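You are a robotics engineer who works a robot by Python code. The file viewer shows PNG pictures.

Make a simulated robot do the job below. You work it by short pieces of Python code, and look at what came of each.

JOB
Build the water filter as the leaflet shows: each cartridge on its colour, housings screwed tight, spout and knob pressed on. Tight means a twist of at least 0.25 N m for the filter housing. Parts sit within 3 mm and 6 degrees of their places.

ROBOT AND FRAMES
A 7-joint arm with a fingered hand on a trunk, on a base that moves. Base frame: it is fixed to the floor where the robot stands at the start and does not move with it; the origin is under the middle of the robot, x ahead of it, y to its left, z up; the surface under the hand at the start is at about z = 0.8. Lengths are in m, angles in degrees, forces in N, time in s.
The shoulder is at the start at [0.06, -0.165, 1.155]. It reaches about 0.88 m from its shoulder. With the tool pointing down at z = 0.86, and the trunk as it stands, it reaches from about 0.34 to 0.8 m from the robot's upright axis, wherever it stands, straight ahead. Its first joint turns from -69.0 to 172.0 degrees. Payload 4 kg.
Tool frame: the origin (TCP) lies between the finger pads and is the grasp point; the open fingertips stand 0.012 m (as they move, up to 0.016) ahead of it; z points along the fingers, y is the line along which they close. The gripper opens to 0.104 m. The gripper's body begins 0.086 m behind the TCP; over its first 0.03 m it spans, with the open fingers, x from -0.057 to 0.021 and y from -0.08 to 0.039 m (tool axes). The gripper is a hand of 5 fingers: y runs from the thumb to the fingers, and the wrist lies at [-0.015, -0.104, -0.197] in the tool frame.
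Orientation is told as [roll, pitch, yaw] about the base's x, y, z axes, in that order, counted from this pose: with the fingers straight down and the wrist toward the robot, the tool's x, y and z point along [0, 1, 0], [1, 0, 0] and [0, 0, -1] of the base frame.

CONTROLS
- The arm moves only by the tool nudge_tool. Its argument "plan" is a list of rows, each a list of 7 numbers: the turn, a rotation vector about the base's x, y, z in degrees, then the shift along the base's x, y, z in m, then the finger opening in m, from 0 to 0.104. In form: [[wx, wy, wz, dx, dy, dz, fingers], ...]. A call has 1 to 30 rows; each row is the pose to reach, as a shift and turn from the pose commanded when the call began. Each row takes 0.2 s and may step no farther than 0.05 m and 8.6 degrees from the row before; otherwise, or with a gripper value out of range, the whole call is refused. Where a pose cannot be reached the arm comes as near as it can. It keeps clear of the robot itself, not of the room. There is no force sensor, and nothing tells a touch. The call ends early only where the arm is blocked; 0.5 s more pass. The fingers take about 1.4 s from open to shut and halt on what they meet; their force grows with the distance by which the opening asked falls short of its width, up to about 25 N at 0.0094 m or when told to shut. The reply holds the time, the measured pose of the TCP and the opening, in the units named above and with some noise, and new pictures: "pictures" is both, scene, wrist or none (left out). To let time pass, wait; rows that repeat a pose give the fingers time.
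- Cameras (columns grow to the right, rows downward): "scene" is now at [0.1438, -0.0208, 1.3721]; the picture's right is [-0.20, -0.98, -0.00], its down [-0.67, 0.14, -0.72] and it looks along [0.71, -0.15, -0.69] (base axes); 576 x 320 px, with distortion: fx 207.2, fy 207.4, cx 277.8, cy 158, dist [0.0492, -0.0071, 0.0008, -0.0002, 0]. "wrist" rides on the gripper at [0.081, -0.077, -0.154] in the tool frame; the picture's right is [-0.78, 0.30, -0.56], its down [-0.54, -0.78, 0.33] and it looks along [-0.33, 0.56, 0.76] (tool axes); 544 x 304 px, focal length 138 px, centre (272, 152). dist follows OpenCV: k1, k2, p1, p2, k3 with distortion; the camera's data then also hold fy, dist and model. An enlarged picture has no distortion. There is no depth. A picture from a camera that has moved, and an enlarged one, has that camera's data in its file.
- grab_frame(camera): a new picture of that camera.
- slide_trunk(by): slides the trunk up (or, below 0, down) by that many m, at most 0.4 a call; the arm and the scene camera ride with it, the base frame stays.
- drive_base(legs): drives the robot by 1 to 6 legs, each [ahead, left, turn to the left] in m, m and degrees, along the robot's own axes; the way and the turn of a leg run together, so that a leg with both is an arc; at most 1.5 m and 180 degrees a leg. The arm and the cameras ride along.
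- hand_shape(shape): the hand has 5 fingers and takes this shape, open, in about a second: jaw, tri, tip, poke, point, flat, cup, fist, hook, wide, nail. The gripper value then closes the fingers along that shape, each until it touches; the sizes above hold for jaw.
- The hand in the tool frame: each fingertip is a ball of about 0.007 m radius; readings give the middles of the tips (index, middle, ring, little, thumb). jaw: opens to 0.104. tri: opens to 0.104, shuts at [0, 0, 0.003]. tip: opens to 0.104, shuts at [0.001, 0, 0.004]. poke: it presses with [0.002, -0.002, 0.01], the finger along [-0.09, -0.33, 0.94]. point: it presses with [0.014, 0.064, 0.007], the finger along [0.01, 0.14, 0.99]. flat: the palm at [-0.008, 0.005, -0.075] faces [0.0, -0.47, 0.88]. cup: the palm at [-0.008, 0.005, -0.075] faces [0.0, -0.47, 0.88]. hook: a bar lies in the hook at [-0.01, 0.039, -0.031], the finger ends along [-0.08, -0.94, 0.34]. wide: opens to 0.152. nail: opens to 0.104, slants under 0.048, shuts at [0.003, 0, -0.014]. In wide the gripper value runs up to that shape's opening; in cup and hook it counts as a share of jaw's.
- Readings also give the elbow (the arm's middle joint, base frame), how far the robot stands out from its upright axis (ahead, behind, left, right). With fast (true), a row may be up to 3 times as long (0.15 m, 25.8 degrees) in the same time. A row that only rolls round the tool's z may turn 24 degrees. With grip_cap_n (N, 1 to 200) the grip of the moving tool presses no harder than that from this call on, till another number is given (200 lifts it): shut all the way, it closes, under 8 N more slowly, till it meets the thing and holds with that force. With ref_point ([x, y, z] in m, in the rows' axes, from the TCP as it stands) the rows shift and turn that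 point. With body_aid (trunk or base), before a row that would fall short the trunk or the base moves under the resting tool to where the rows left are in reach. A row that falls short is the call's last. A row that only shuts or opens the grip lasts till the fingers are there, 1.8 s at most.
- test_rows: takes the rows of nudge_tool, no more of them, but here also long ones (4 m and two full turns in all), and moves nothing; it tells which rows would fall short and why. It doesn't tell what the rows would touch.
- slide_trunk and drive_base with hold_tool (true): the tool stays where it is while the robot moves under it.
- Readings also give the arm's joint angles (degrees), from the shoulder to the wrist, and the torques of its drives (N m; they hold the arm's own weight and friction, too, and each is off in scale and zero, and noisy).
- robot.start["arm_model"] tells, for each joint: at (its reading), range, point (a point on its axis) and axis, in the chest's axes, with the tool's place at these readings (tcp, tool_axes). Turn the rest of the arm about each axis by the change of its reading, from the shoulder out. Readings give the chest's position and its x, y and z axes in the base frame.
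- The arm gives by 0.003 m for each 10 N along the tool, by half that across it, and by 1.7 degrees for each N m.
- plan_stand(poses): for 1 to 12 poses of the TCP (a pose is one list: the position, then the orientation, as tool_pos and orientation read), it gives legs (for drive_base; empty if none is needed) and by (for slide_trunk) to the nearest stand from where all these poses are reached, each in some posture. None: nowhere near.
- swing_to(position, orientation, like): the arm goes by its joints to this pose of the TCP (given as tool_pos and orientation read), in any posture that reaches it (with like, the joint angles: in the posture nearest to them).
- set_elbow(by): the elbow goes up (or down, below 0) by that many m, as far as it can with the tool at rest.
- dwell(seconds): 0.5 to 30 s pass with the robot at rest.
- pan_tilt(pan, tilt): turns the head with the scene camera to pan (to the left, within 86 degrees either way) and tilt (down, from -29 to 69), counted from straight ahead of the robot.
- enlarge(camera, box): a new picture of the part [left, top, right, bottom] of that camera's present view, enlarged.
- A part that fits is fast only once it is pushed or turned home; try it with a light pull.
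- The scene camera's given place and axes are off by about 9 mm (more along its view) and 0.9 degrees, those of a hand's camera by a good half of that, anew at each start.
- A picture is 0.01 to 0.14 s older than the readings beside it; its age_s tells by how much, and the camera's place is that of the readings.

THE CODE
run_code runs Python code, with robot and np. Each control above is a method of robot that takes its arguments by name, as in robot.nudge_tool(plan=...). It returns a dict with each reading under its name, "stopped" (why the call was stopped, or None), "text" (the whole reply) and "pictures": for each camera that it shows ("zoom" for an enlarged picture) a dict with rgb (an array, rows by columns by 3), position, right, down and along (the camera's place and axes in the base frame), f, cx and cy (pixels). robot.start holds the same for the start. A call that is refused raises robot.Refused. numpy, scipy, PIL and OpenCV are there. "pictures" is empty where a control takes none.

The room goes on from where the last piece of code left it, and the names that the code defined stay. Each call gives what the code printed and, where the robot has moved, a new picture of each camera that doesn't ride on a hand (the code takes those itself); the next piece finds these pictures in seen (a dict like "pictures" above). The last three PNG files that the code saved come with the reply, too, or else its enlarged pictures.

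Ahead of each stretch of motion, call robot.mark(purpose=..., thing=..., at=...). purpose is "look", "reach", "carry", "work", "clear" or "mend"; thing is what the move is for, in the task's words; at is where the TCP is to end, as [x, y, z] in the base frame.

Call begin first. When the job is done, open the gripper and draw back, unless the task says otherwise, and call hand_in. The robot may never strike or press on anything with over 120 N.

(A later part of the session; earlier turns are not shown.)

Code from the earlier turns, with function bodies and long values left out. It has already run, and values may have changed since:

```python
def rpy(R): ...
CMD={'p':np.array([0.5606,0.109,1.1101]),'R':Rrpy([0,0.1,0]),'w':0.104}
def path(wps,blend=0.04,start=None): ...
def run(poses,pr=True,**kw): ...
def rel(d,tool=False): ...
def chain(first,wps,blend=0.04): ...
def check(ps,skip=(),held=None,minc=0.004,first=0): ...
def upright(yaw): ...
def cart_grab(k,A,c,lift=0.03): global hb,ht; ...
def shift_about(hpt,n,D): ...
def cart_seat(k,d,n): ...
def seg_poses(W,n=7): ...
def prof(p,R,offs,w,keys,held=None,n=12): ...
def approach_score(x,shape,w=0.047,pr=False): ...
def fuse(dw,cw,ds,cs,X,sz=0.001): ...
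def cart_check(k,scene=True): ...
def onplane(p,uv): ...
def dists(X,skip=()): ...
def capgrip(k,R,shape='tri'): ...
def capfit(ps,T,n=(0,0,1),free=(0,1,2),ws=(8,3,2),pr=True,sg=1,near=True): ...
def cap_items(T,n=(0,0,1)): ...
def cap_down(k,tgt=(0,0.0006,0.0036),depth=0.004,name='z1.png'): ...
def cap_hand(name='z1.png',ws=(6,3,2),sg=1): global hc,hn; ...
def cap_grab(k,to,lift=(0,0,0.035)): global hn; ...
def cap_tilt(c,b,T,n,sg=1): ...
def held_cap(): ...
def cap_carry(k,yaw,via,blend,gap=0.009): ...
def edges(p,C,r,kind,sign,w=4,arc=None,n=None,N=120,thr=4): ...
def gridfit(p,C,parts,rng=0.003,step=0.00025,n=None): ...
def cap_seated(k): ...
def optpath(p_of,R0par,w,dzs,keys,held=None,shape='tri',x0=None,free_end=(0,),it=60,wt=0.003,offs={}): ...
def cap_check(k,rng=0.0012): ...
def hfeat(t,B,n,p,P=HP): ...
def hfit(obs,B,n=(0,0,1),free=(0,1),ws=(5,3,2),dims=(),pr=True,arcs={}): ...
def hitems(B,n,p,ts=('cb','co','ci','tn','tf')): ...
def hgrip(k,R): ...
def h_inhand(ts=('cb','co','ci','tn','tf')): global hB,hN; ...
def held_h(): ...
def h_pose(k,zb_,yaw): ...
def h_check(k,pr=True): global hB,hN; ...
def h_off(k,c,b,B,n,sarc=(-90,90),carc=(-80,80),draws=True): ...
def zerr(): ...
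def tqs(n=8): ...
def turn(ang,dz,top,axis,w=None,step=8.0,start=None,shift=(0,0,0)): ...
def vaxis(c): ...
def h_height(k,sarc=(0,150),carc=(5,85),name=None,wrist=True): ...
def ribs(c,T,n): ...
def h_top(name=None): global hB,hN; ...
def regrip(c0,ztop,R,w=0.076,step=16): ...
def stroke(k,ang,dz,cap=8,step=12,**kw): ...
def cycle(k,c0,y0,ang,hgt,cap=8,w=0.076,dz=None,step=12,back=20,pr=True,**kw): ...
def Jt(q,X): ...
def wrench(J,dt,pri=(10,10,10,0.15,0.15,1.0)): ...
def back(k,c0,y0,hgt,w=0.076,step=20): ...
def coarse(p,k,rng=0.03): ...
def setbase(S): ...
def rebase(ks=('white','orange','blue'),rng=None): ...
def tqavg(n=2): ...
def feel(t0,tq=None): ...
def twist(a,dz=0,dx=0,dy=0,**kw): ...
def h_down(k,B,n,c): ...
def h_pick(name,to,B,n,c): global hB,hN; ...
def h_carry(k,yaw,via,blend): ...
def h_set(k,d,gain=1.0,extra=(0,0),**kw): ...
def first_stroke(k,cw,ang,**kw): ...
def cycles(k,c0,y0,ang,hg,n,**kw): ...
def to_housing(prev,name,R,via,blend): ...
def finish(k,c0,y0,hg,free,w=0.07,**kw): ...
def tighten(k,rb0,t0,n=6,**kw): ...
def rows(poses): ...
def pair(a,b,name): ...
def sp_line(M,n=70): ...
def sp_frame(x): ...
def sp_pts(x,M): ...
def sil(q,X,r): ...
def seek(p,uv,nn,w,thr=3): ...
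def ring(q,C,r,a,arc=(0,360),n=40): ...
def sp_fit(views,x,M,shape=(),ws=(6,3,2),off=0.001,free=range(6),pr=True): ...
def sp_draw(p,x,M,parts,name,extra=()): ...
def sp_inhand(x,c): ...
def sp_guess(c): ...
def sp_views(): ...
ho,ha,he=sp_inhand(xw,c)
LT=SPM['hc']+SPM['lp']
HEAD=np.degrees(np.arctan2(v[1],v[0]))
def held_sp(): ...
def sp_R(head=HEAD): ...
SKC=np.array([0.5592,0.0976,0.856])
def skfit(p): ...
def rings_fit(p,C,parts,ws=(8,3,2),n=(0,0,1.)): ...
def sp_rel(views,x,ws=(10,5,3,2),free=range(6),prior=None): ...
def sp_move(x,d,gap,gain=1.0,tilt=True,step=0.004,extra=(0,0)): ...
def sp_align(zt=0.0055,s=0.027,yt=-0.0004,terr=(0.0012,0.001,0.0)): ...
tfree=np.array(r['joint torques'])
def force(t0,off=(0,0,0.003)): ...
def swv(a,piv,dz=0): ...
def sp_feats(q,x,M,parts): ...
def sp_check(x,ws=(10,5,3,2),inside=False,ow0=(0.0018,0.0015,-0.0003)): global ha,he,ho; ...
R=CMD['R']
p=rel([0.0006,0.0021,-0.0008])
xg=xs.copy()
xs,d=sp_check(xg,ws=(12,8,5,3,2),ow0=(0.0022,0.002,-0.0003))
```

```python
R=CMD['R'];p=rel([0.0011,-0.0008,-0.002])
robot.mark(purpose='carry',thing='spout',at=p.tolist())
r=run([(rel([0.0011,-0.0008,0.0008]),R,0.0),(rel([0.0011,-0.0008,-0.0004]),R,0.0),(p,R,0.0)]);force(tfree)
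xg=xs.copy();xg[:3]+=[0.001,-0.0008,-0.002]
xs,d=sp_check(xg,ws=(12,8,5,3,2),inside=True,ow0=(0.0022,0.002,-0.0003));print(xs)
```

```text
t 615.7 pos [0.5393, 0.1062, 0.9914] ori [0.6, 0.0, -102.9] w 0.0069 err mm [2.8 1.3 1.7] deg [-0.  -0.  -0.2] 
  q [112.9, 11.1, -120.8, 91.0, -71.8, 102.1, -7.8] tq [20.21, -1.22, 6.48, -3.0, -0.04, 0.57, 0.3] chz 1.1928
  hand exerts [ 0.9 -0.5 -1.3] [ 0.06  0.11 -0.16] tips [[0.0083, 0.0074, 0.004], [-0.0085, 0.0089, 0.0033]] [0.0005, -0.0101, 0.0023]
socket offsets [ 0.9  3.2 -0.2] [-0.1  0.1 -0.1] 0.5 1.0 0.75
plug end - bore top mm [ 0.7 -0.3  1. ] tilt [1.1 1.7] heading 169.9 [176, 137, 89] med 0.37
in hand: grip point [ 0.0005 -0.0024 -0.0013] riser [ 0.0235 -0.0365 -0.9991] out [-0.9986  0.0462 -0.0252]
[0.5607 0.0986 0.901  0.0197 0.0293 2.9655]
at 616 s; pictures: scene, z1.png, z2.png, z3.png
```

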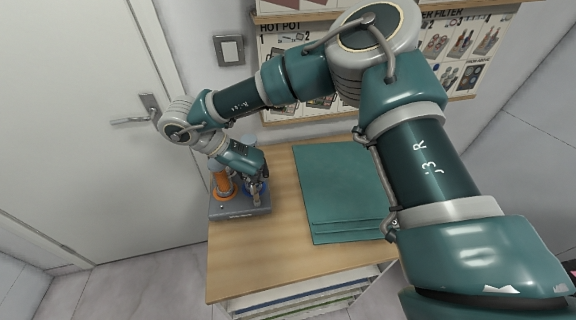

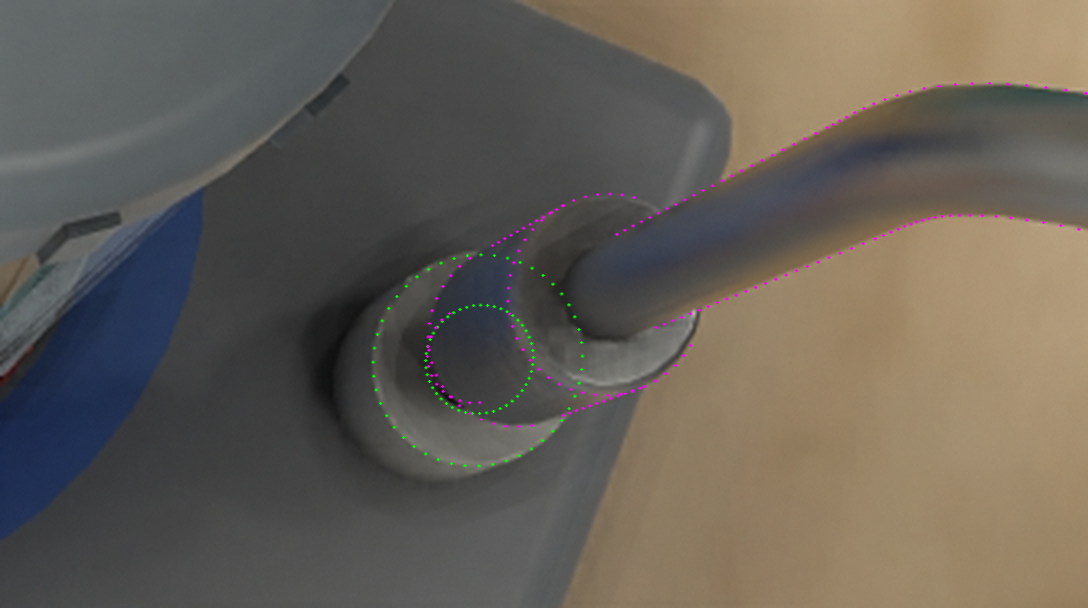

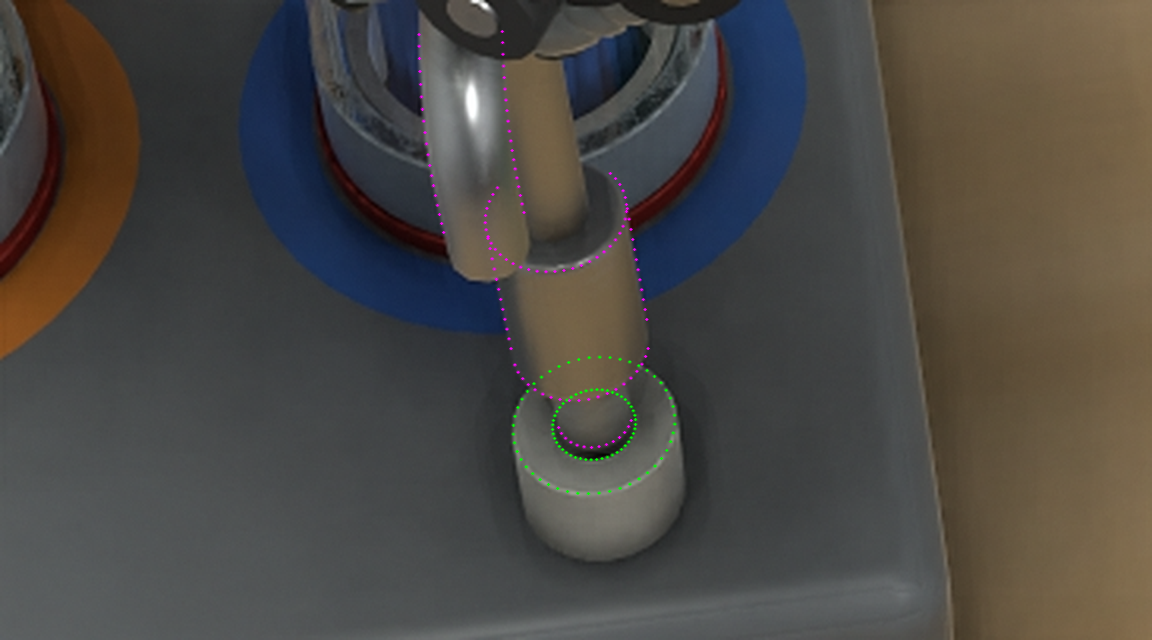

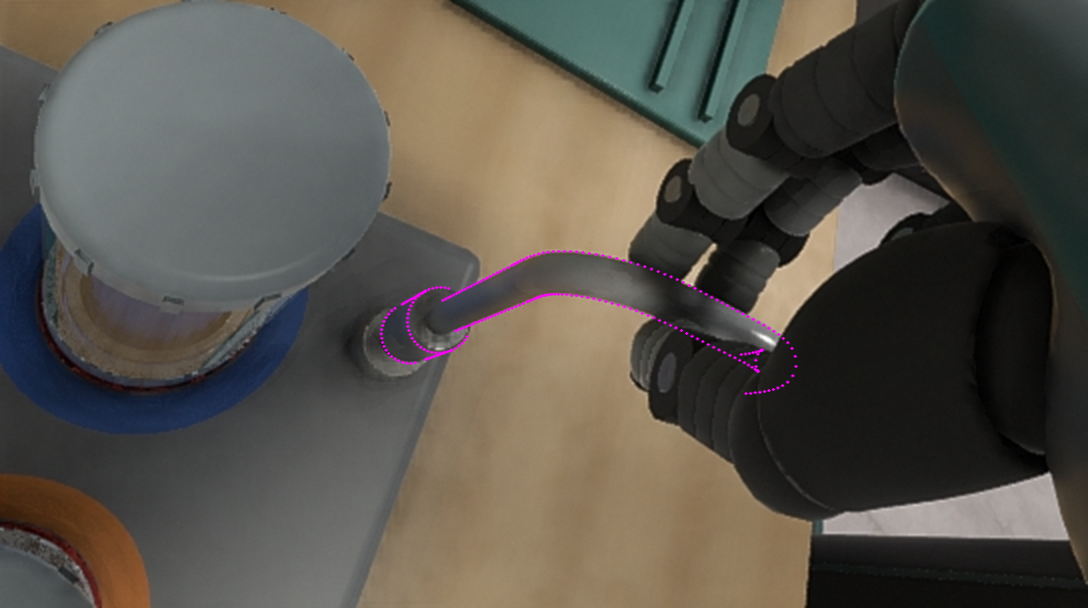

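```python
R=CMD['R'];sh=np.array([-0.0009,0.0002,0]);p=rel(sh+[0,0,-0.001])
robot.mark(purpose='carry',thing='spout',at=p.tolist())
r=run([(rel(sh*0.5+[0,0,0.0015]),R,0.0),(rel(sh+[0,0,0.0015]),R,0.0),(rel(sh+[0,0,0.0003]),R,0.0),(p,R,0.0)]);force(tfree)
xg=xs.copy();xg[:3]+=[-0.0007,0.0002,-0.002]
xs,d=sp_check(xg,ws=(12,8,5,3,2),inside=True,ow0=(0.0018,0.002,-0.0003));print(xs)
```

```text
t 616.8 pos [0.5373, 0.1065, 0.9891] ori [0.6, 0.0, -102.9] w 0.0069 err mm [1.7 1.4 0.4] deg [-0.  -0.  -0.2] 
  q [112.7, 11.1, -120.8, 91.2, -71.9, 101.9, -7.5] tq [20.34, -1.69, 7.2, -2.01, -0.05, 0.71, 0.37] chz 1.1927
  hand exerts [-0.1  0.  -0. ] [-0.02 -0.02 -0.15] tips [[0.0083, 0.0074, 0.004], [-0.0085, 0.0089, 0.0033]] [0.0005, -0.0101, 0.0023]
socket offsets [ 1.6  3.  -0.2] [-0.   0.2 -0. ] 0.48 1.0 0.55
plug end - bore top mm [-0.6 -0.4 -1.5] tilt [1.2 1.8] heading 169.9 [175, 146, 90] med 0.32
in hand: grip point [ 0.0004 -0.0022 -0.0007] riser [ 0.0247 -0.038  -0.999 ] out [-0.9986  0.0463 -0.0265]
[0.5595 0.0985 0.8985 0.0209 0.0307 2.9651]
at 617 s; pictures: scene, z1.png, z2.png, z3.png
```

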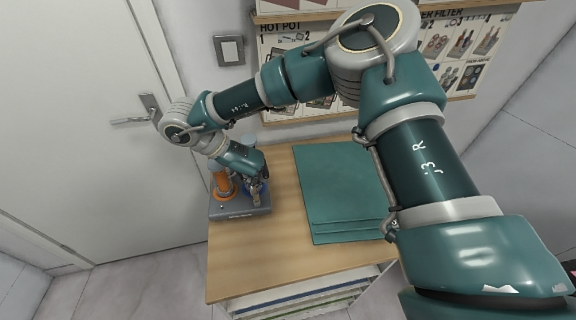

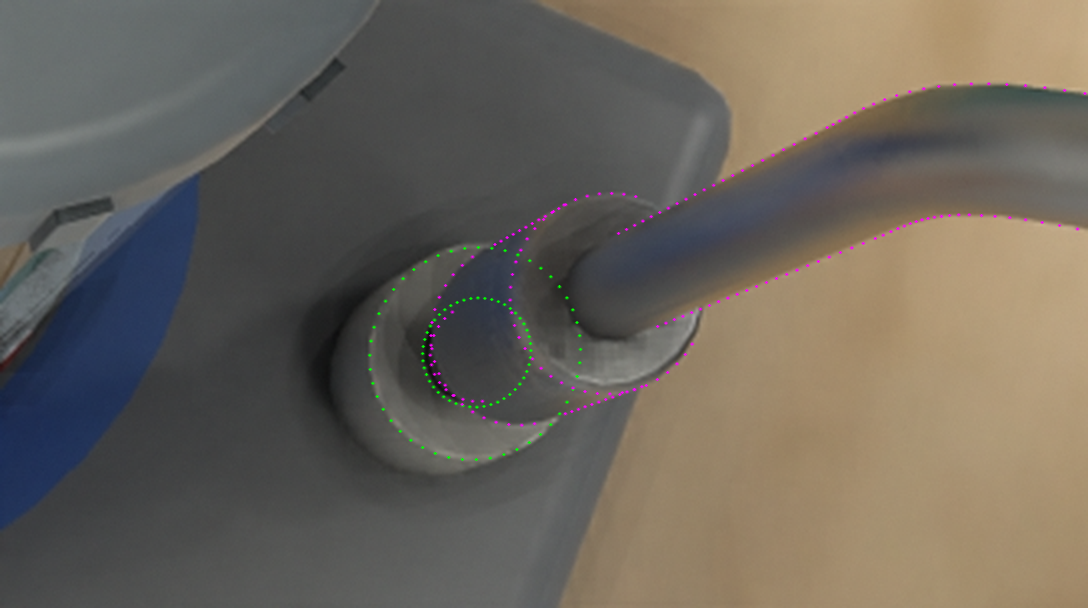

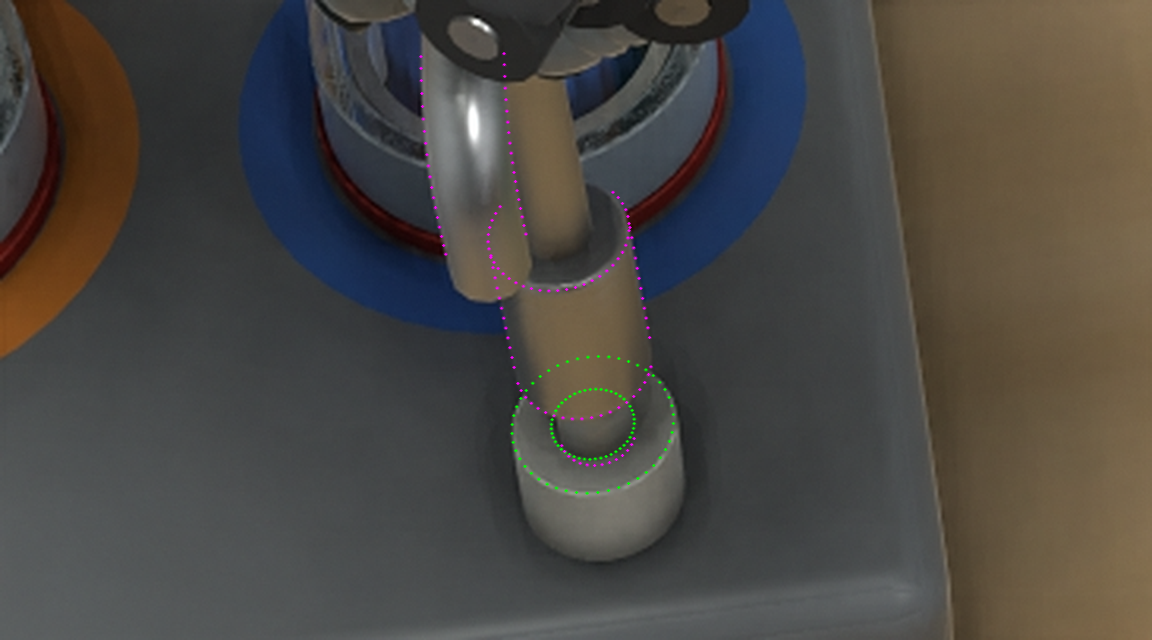

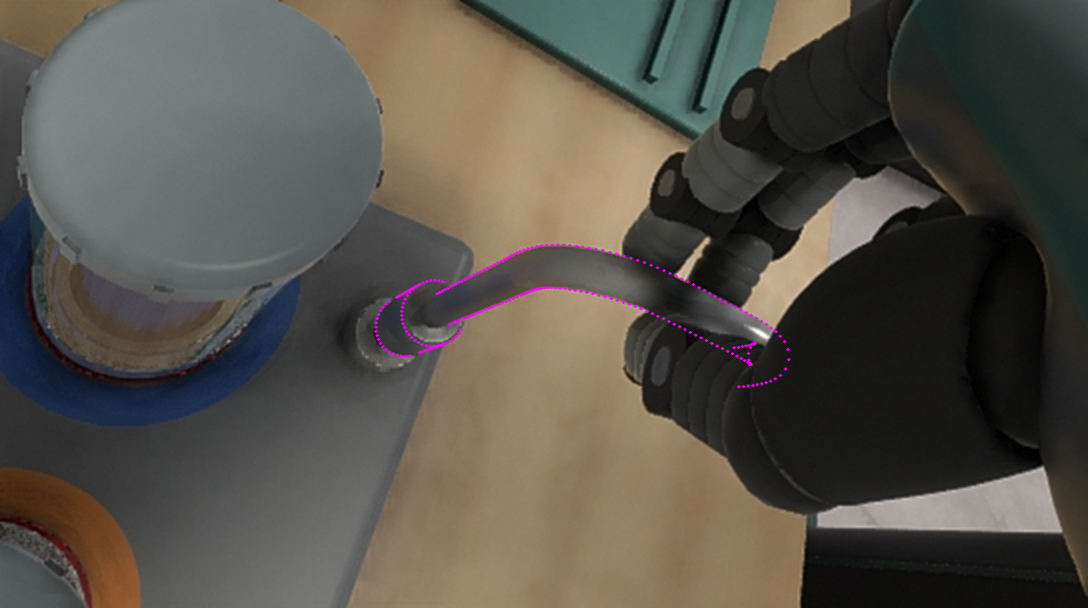

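```python
def sp_to(x,d,dt,lean,head=None):
    head=HEAD if head is None else head
    O,a,e=sp_frame(x);hp=ho-ha*LT
    h=np.radians(head);xt=np.r_[0,0,0,np.tan(np.radians(lean))*np.array([np.cos(h),np.sin(h)]),h];_,a2,e2=sp_frame(xt)
    Q=np.c_[e2,np.cross(a2,e2),a2]@np.c_[e,np.cross(a,e),a].T
    R=Q@CMD['R'];return CMD['p']+CMD['R']@hp-R@hp+np.array(dt)-d,R
p1,R1=sp_to(xs,d,[0,0,-0.008],1.5);p2,R2=sp_to(xs,d,[0.0002,0,-0.013],4.5);print(p1,p2,rpy(R2))
robot.mark(purpose='carry',thing='spout',at=p2.tolist())
ps=path([(p1,R1,0.0,0.004),(p2,R2,0.0,0.004)],0.003);check(ps,minc=0.002)
r=run(ps);force(tfree)
xg=np.r_[SKC+[-0.0032,0.0004,-0.013+LT],-0.078,0.01,np.radians(HEAD)]
xs,d=sp_check(xg,ws=(15,10,5,3,2),inside=True);print(xs)
```

```text
[0.5299 0.1005 0.9811] [0.5232 0.1014 0.9744] [  5.8638   2.2146 -99.6265]
6 rows: every row is in reach | [('h_blue', (0.0495, 0)), ('c_blue', (0.0642, 0)), ('h_orange', (0.0883, 0)), ('c_orange', (0.1054, 0))]
t 618.6 pos [0.5242, 0.1034, 0.9745] ori [5.9, 2.0, -99.8] w 0.0072 err mm [1.  2.  0.1] deg [-0.2  0.  -0.2] 
  q [113.6, 13.1, -121.6, 100.1, -77.0, 97.0, -1.3] tq [20.12, -1.7, 7.49, -1.77, 0.0, 0.81, 0.22] chz 1.1927
  hand exerts [-0.7 -0.1  0.5] [-0.01 -0.01  0.01] tips [[0.0083, 0.0074, 0.004], [-0.0085, 0.0089, 0.0033]] [0.0013, -0.0098, 0.0023]
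socket offsets [ 2.3  2.  -0.6] [ 0.   0.2 -0. ] 0.47 0.9833333333333333 0.5
plug end - bore top mm [  0.2   0.1 -12.5] tilt [-4.6 -0.1] heading 170.3 [181, 143, 72] med 0.33
in hand: grip point [ 0.001  -0.0015 -0.0009] riser [ 0.0251 -0.0212 -0.9995] out [-0.9997  0.0036 -0.0252]
[ 0.556   0.0976  0.8874 -0.0796 -0.0018  2.9715]
at 619 s; pictures: scene, z1.png, z2.png, z3.png
```

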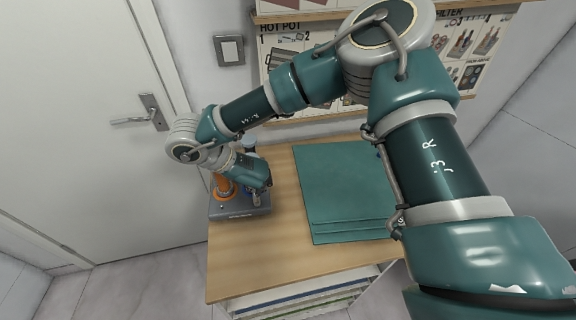

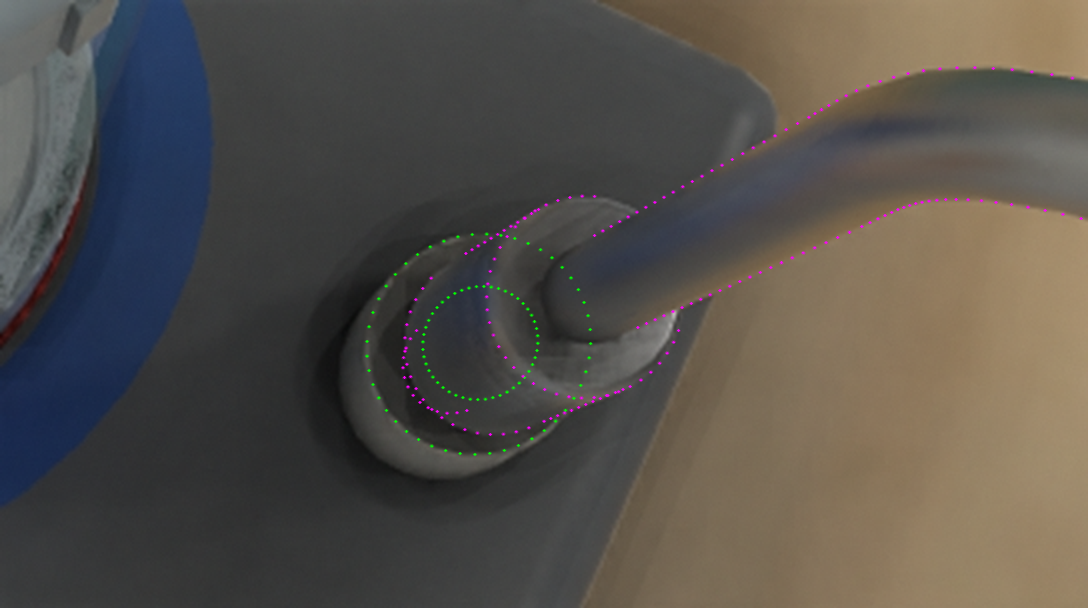

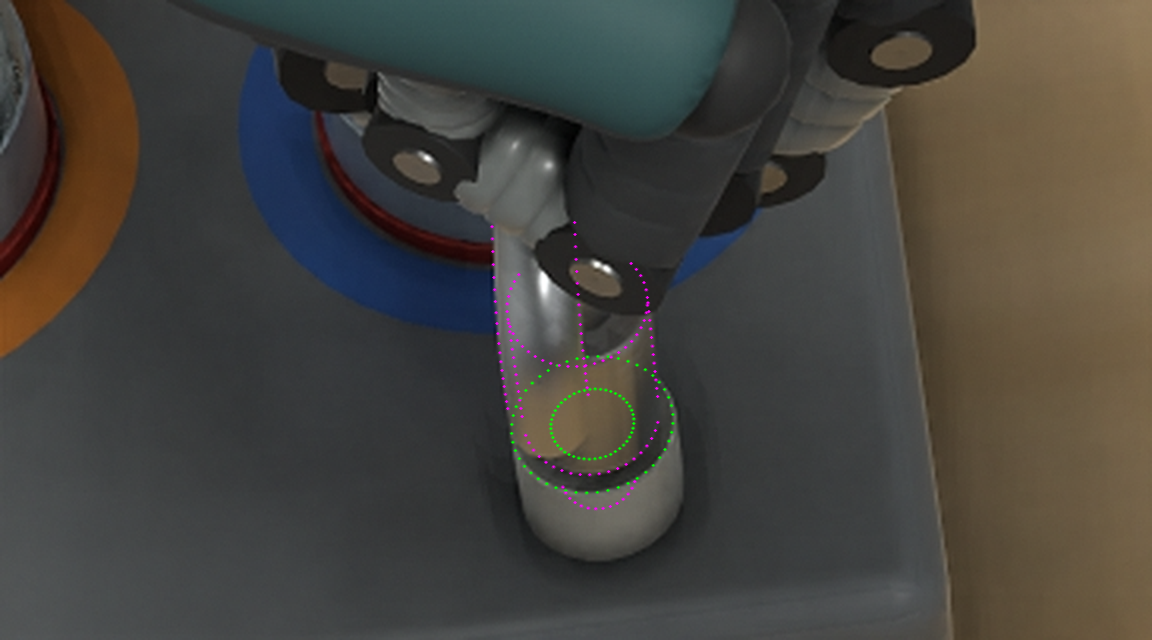

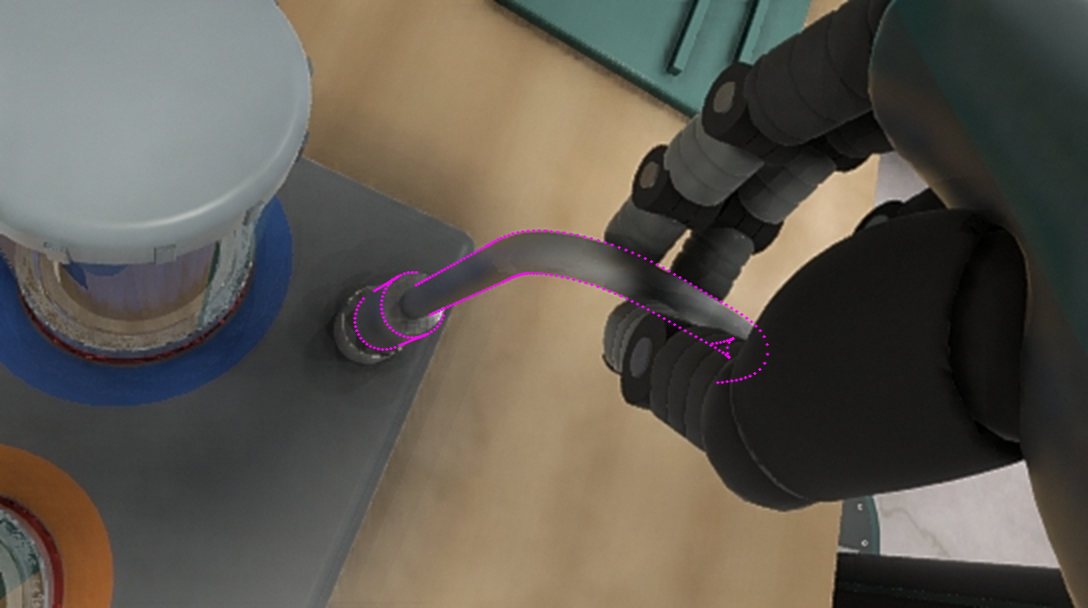

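```python
p,R=sp_align(0.0045,terr=(0.0012,0.0016,0.0004));p=p+[-0.0014,0.0005,0];print(p,rpy(R))
robot.mark(purpose='reach',thing='spout',at=p.tolist())
ps=chain([(CMD['p'].copy(),CMD['R'],0.013)],[(p,R,0.014,0.004)]);check(ps,minc=0.002)
r=run(ps);print(r['fingertips']);tfree2=np.array(r['joint torques'])
xg=xs.copy();xg[2]-=0.0008;xg[3]=-0.09
xs,d=sp_check(xg,ws=(15,10,5,3,2),inside=True);print(xs)
```

```text
[0.5213 0.1033 0.9796] [  4.4254   0.9873 -99.5149]
3 rows: every row is in reach | [('h_blue', (0.0603, 0)), ('c_blue', (0.0723, 0)), ('h_orange', (0.0958, 0)), ('spoutsock', (0.1089, 0))]
t 620.1 pos [0.5239, 0.1053, 0.9805] ori [4.7, 1.2, -99.5] w 0.013 err mm [2.6 2.  0.9] deg [ 0.2 -0.3  0. ] 
  q [113.8, 12.7, -121.1, 99.1, -75.9, 98.3, -2.9] tq [19.31, -1.63, 6.86, -2.61, -0.01, 0.7, 0.26] chz 1.1927
[[0.0071, 0.0137, 0.0039], [-0.008, 0.0141, 0.003], [-0.0243, -0.0077, -0.0603], [-0.0364, -0.0073, -0.0665], [-0.0007, -0.0145, 0.0028]]
socket offsets [ 1.6  2.3 -0.2] [-0.   0.2 -0. ] 0.43 0.9833333333333333 0.44
plug end - bore top mm [  0.3  -0.1 -13.3] tilt [-4.9  0.1] heading 169.0 [210, 145, 83] med 0.25
in hand: grip point [ 0.0013 -0.0004  0.0062] riser [-0.0039 -0.0119 -0.9999] out [-0.9996 -0.0269  0.0042]
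[ 0.5557  0.0976  0.8866 -0.0862  0.0023  2.9501]
at 620 s; pictures: scene, z1.png, z2.png, z3.png
```

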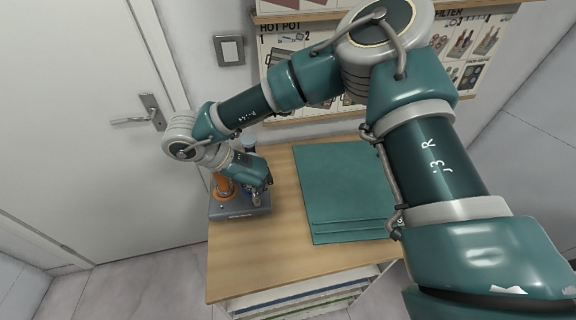

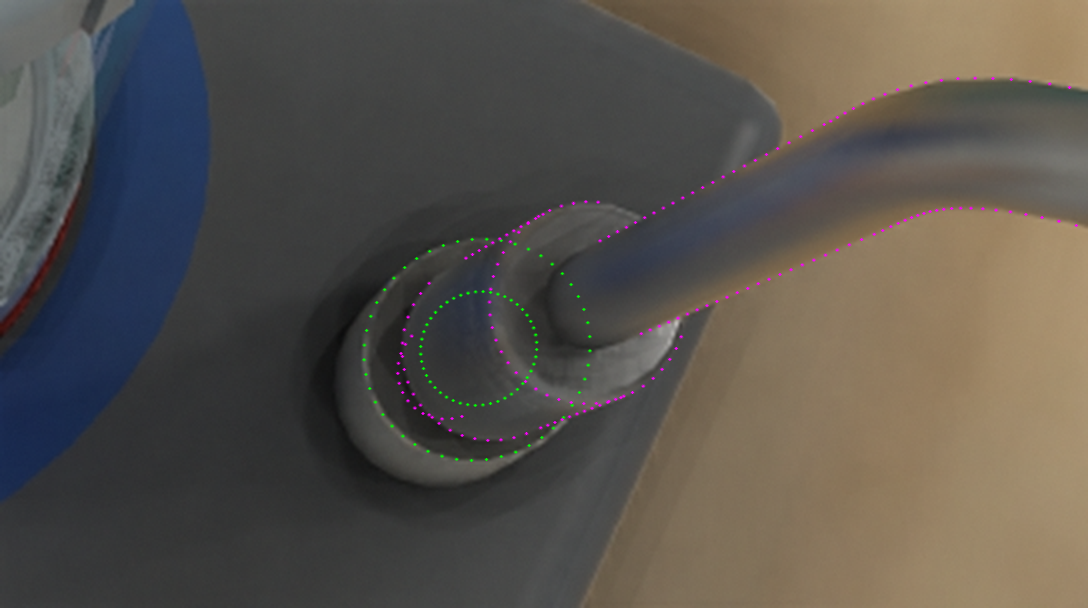

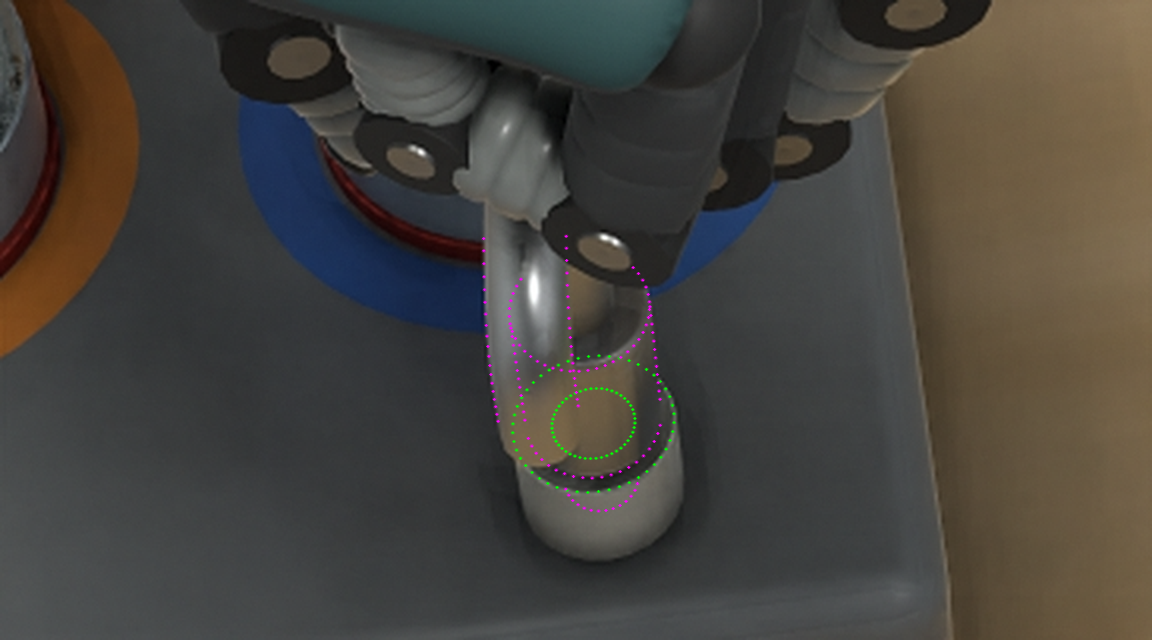

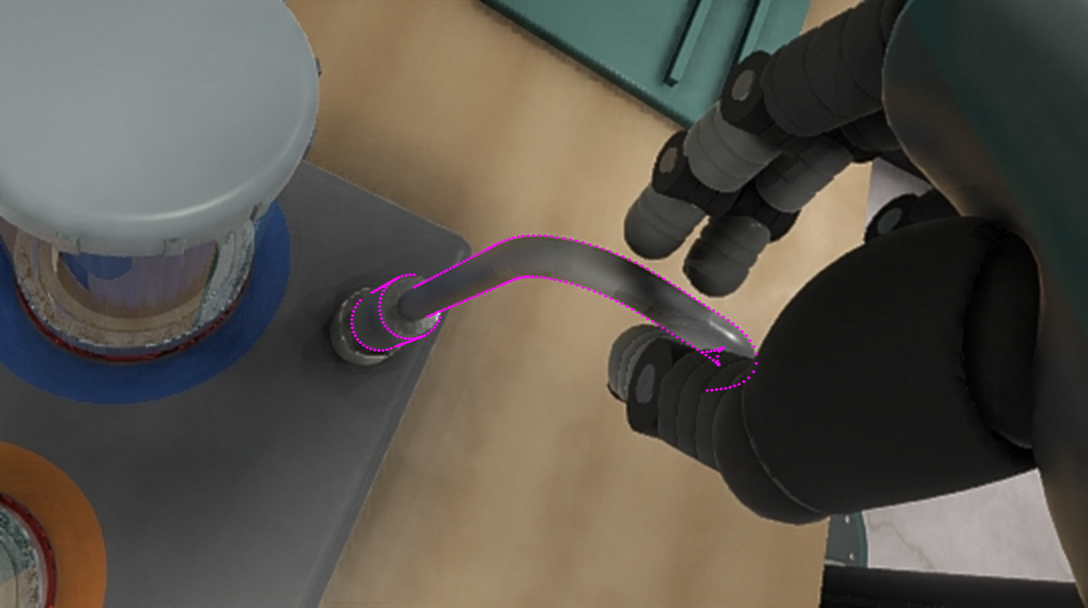

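```python
p=rel([0,0,0.0008],True);R=CMD['R']
robot.mark(purpose='reach',thing='spout',at=p.tolist())
r=run([(p,R,0.0)],grip_cap_n=6);force(tfree2)
xs,d=sp_check(xs,ws=(10,5,3,2),inside=True);print(xs)
```

```text
t 621.0 pos [0.5236, 0.1039, 0.9786] ori [4.6, 1.1, -99.4] w 0.0033 err mm [ 2.2  0.6 -0.2] deg [ 0.1 -0.2  0.1] 
  q [113.7, 12.7, -121.2, 99.1, -76.0, 98.3, -2.9] tq [19.7, -0.43, 6.49, -1.72, -0.05, 0.53, 0.17] chz 1.1927
  hand exerts [-0.  -0.5 -1.1] [ 0.09 -0.03  0.13] tips [[0.0087, 0.0088, 0.0039], [-0.0088, 0.0095, 0.0038]] [-0.0003, -0.0099, 0.0028]
socket offsets [ 1.9  1.6 -0.6] [-0.   0.2 -0. ] 0.46 1.0 0.41
plug end - bore top mm [  0.5   0.1 -13.8] tilt [-4.7  1. ] heading 172.7 [178, 145, 88] med 0.32
in hand: grip point [ 0.001  -0.001   0.0065] riser [-0.0046 -0.0277 -0.9996] out [-0.9992  0.0389  0.0035]
[ 0.5561  0.0985  0.886  -0.0816  0.0181  3.0143]
at 621 s; pictures: scene, z1.png, z2.png, z3.png
```

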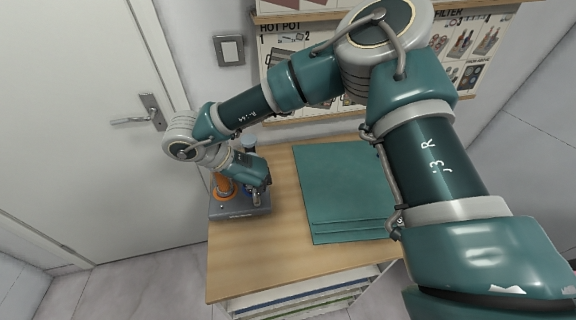

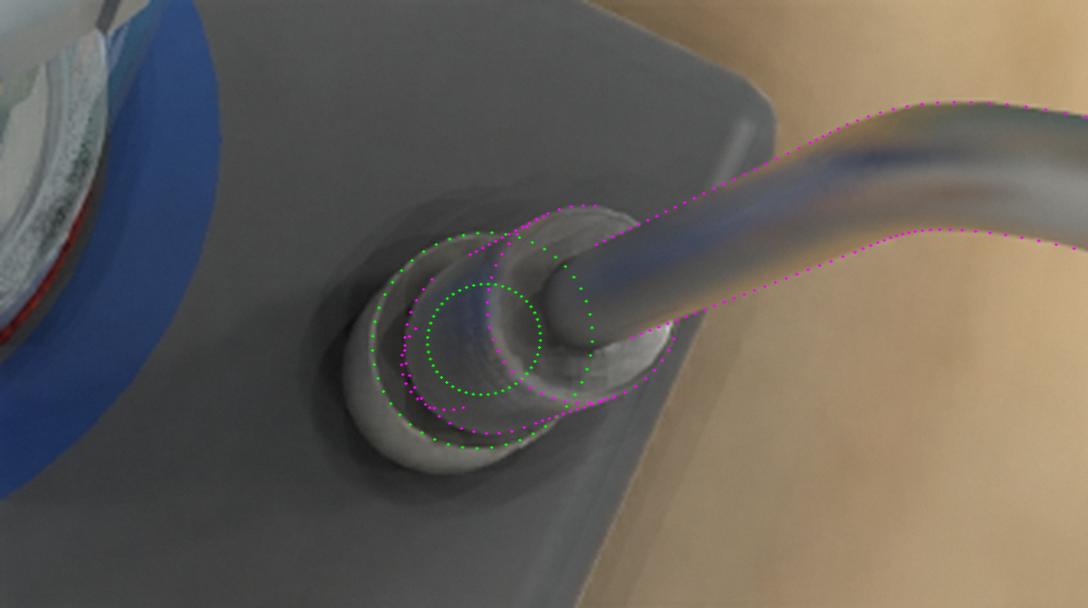

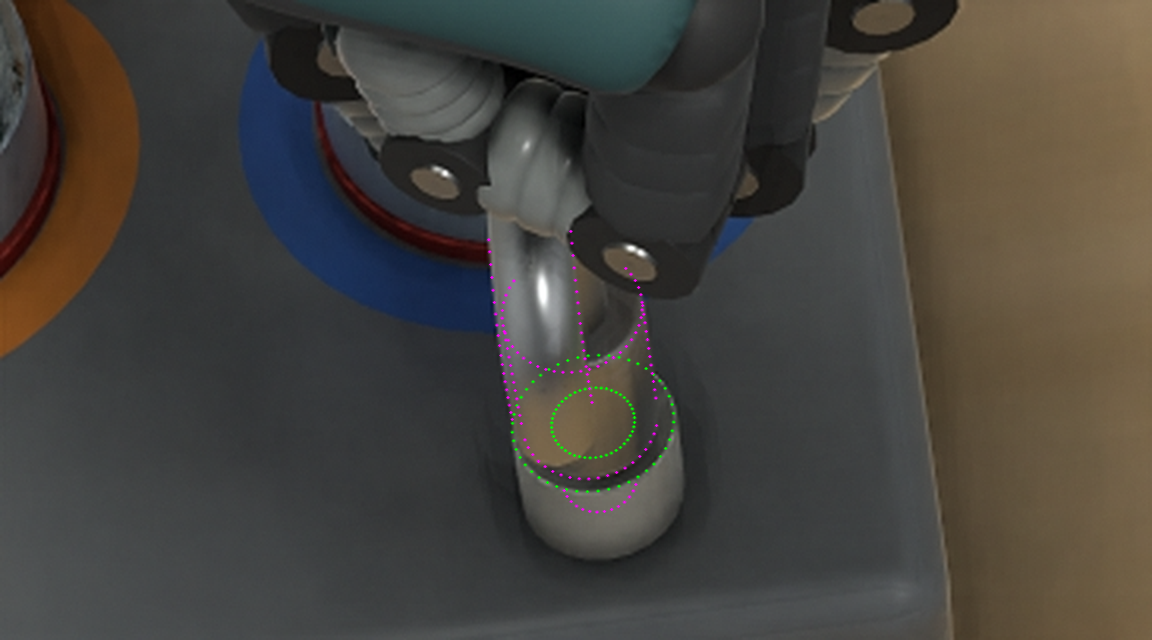

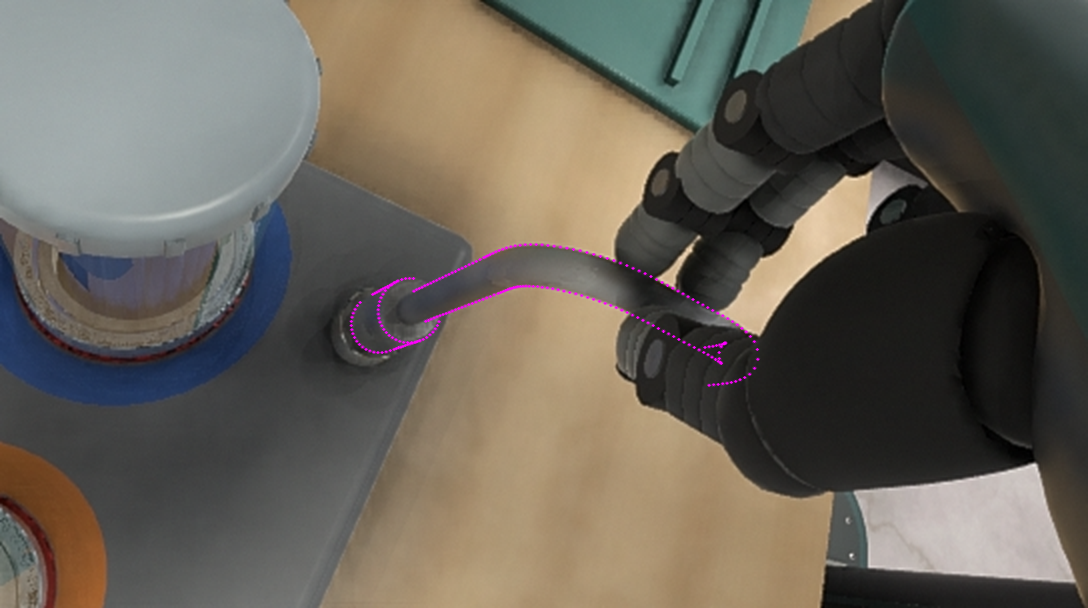

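```python
p,R=sp_to(xs,d,[0,0,-0.0152],0.0);print(p,rpy(R))
robot.mark(purpose='work',thing='spout',at=p.tolist())
ps=path([(p,R,0.0,0.004)]);check(ps,minc=0.002)
r=run(ps);force(tfree)
xg=np.r_[SKC+[0,0,-0.015+LT],0,0,np.radians(HEAD)]
xs,d=sp_check(xg,ws=(15,10,5,3,2),inside=True);print(xs)
```

```text
[0.5323 0.1007 0.9801] [ -0.3446   1.2316 -99.5898]
4 rows: every row is in reach | [('h_blue', (0.0504, 3)), ('c_blue', (0.0634, 3)), ('h_orange', (0.0914, 3)), ('c_orange', (0.1075, 3))]
t 622.2 pos [0.535, 0.1021, 0.9817] ori [0.0, 1.4, -99.7] w 0.0029 err mm [2.7 1.4 1.6] deg [ 0.1 -0.4 -0.1] 
  q [112.4, 12.9, -120.7, 93.7, -74.0, 100.2, -9.5] tq [18.53, -0.88, 7.23, -2.77, -0.1, 0.36, 0.21] chz 1.1926
  hand exerts [ 1.1  0.1 -2.4] [ 0.05  0.1  -0.05] tips [[0.0089, 0.0077, 0.0036], [-0.008, 0.0095, 0.0043]] [-0.0003, -0.0099, 0.0028]
socket offsets [ 0.5  2.2 -0.1] [0.  0.2 0. ] 0.39 1.0 0.43
plug end - bore top mm [  0.7  -0.1 -14.4] tilt [-0.3  0.3] heading 174.0 [179, 145, 102] med 0.34
in hand: grip point [ 0.0008 -0.0009  0.0065] riser [-0.0077 -0.0289 -0.9996] out [-0.9979  0.0652  0.0059]
[ 0.5597  0.0978  0.8856 -0.0053  0.0057  3.0371]
at 622 s; pictures: scene, z1.png, z2.png, z3.png
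```

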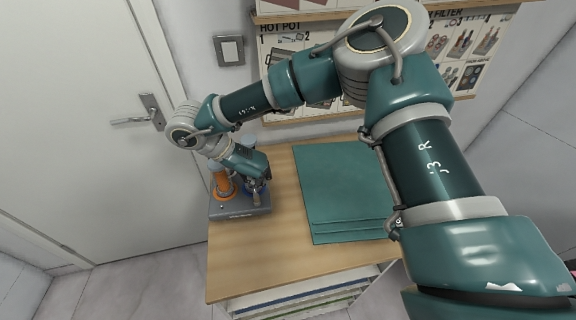

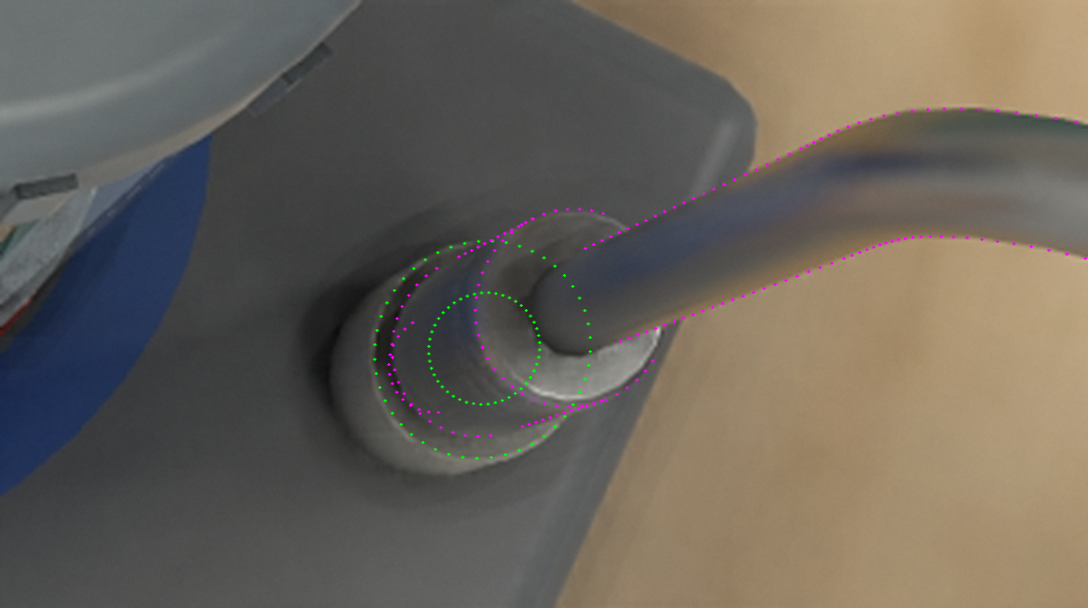

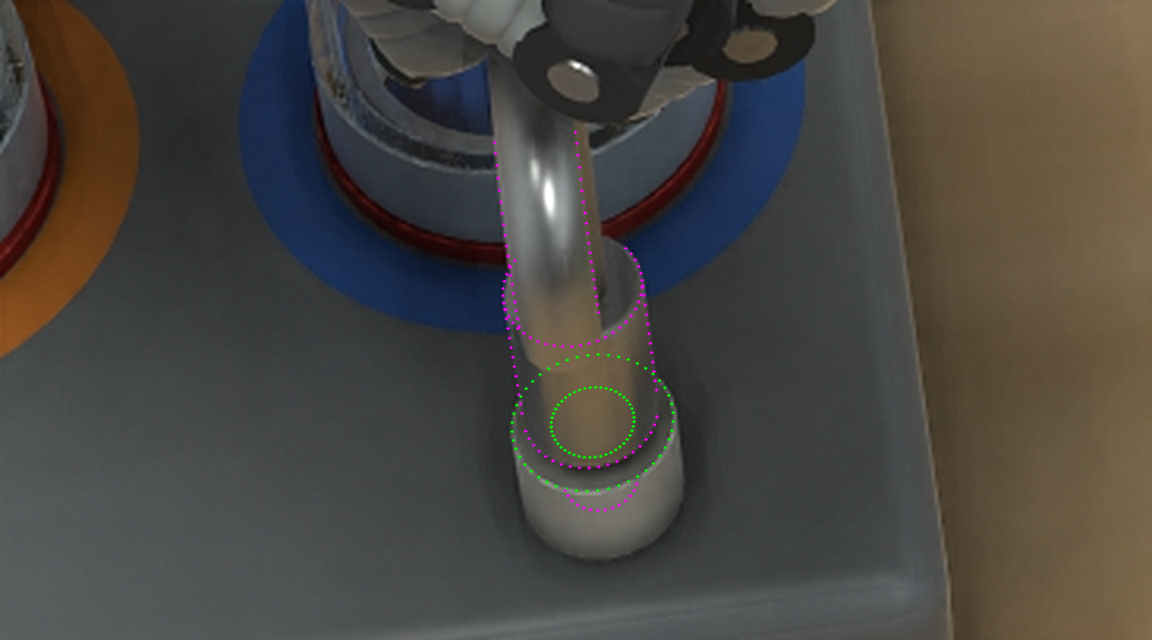

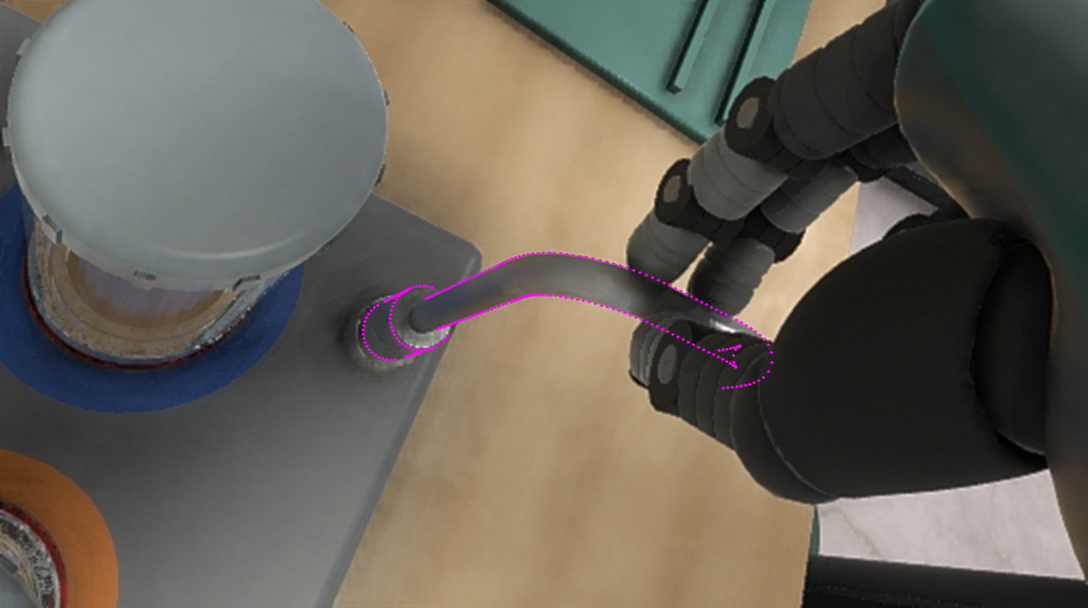

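```python
p0=CMD['p'].copy();R=CMD['R']
robot.mark(purpose='work',thing='spout',at=(p0+[0,0,-0.004]).tolist())
r=run([(p0+[0,0,-z],R,0.0) for z in (0.0013,0.0026,0.004)],grip_cap_n=17);force(tfree)
xg=np.r_[SKC+[0,0,-0.0152+LT],0,0,np.radians(HEAD)]
xs,d=sp_check(xg,ws=(15,10,5,3,2),inside=True);print(xs)
```

```text
t 623.0 pos [0.5332, 0.1014, 0.9818] ori [0.1, 1.3, -99.7] w 0.0016 err mm [0.9 0.7 5.7] deg [-0.  -0.4 -0.1] 
  q [112.2, 12.9, -120.7, 93.7, -74.2, 100.1, -9.5] tq [16.15, -0.81, 4.65, -1.29, 0.1, -0.27, 0.25] chz 1.1937
  hand exerts [  0.9  -1.2 -10.8] [ 0.07  0.02 -0.12] tips [[0.0081, 0.0082, 0.0036], [-0.0081, 0.0092, 0.0036]] [0.0006, -0.0087, 0.0025]
socket offsets [2.  0.9 0.2] [ 0.   0.3 -0. ] 0.36 1.0 0.54
plug end - bore top mm [ -0.3  -0.1 -16.4] tilt [-0.3  0.1] heading 173.5 [182, 147, 98] med 0.31
in hand: grip point [ 0.0005 -0.0002  0.0077] riser [-0.0011 -0.0248 -0.9997] out [-0.9984  0.0566 -0.0003]
[ 0.5587  0.0976  0.8836 -0.0047  0.0015  3.0283]
at 623 s; pictures: scene, z1.png, z2.png, z3.png
```

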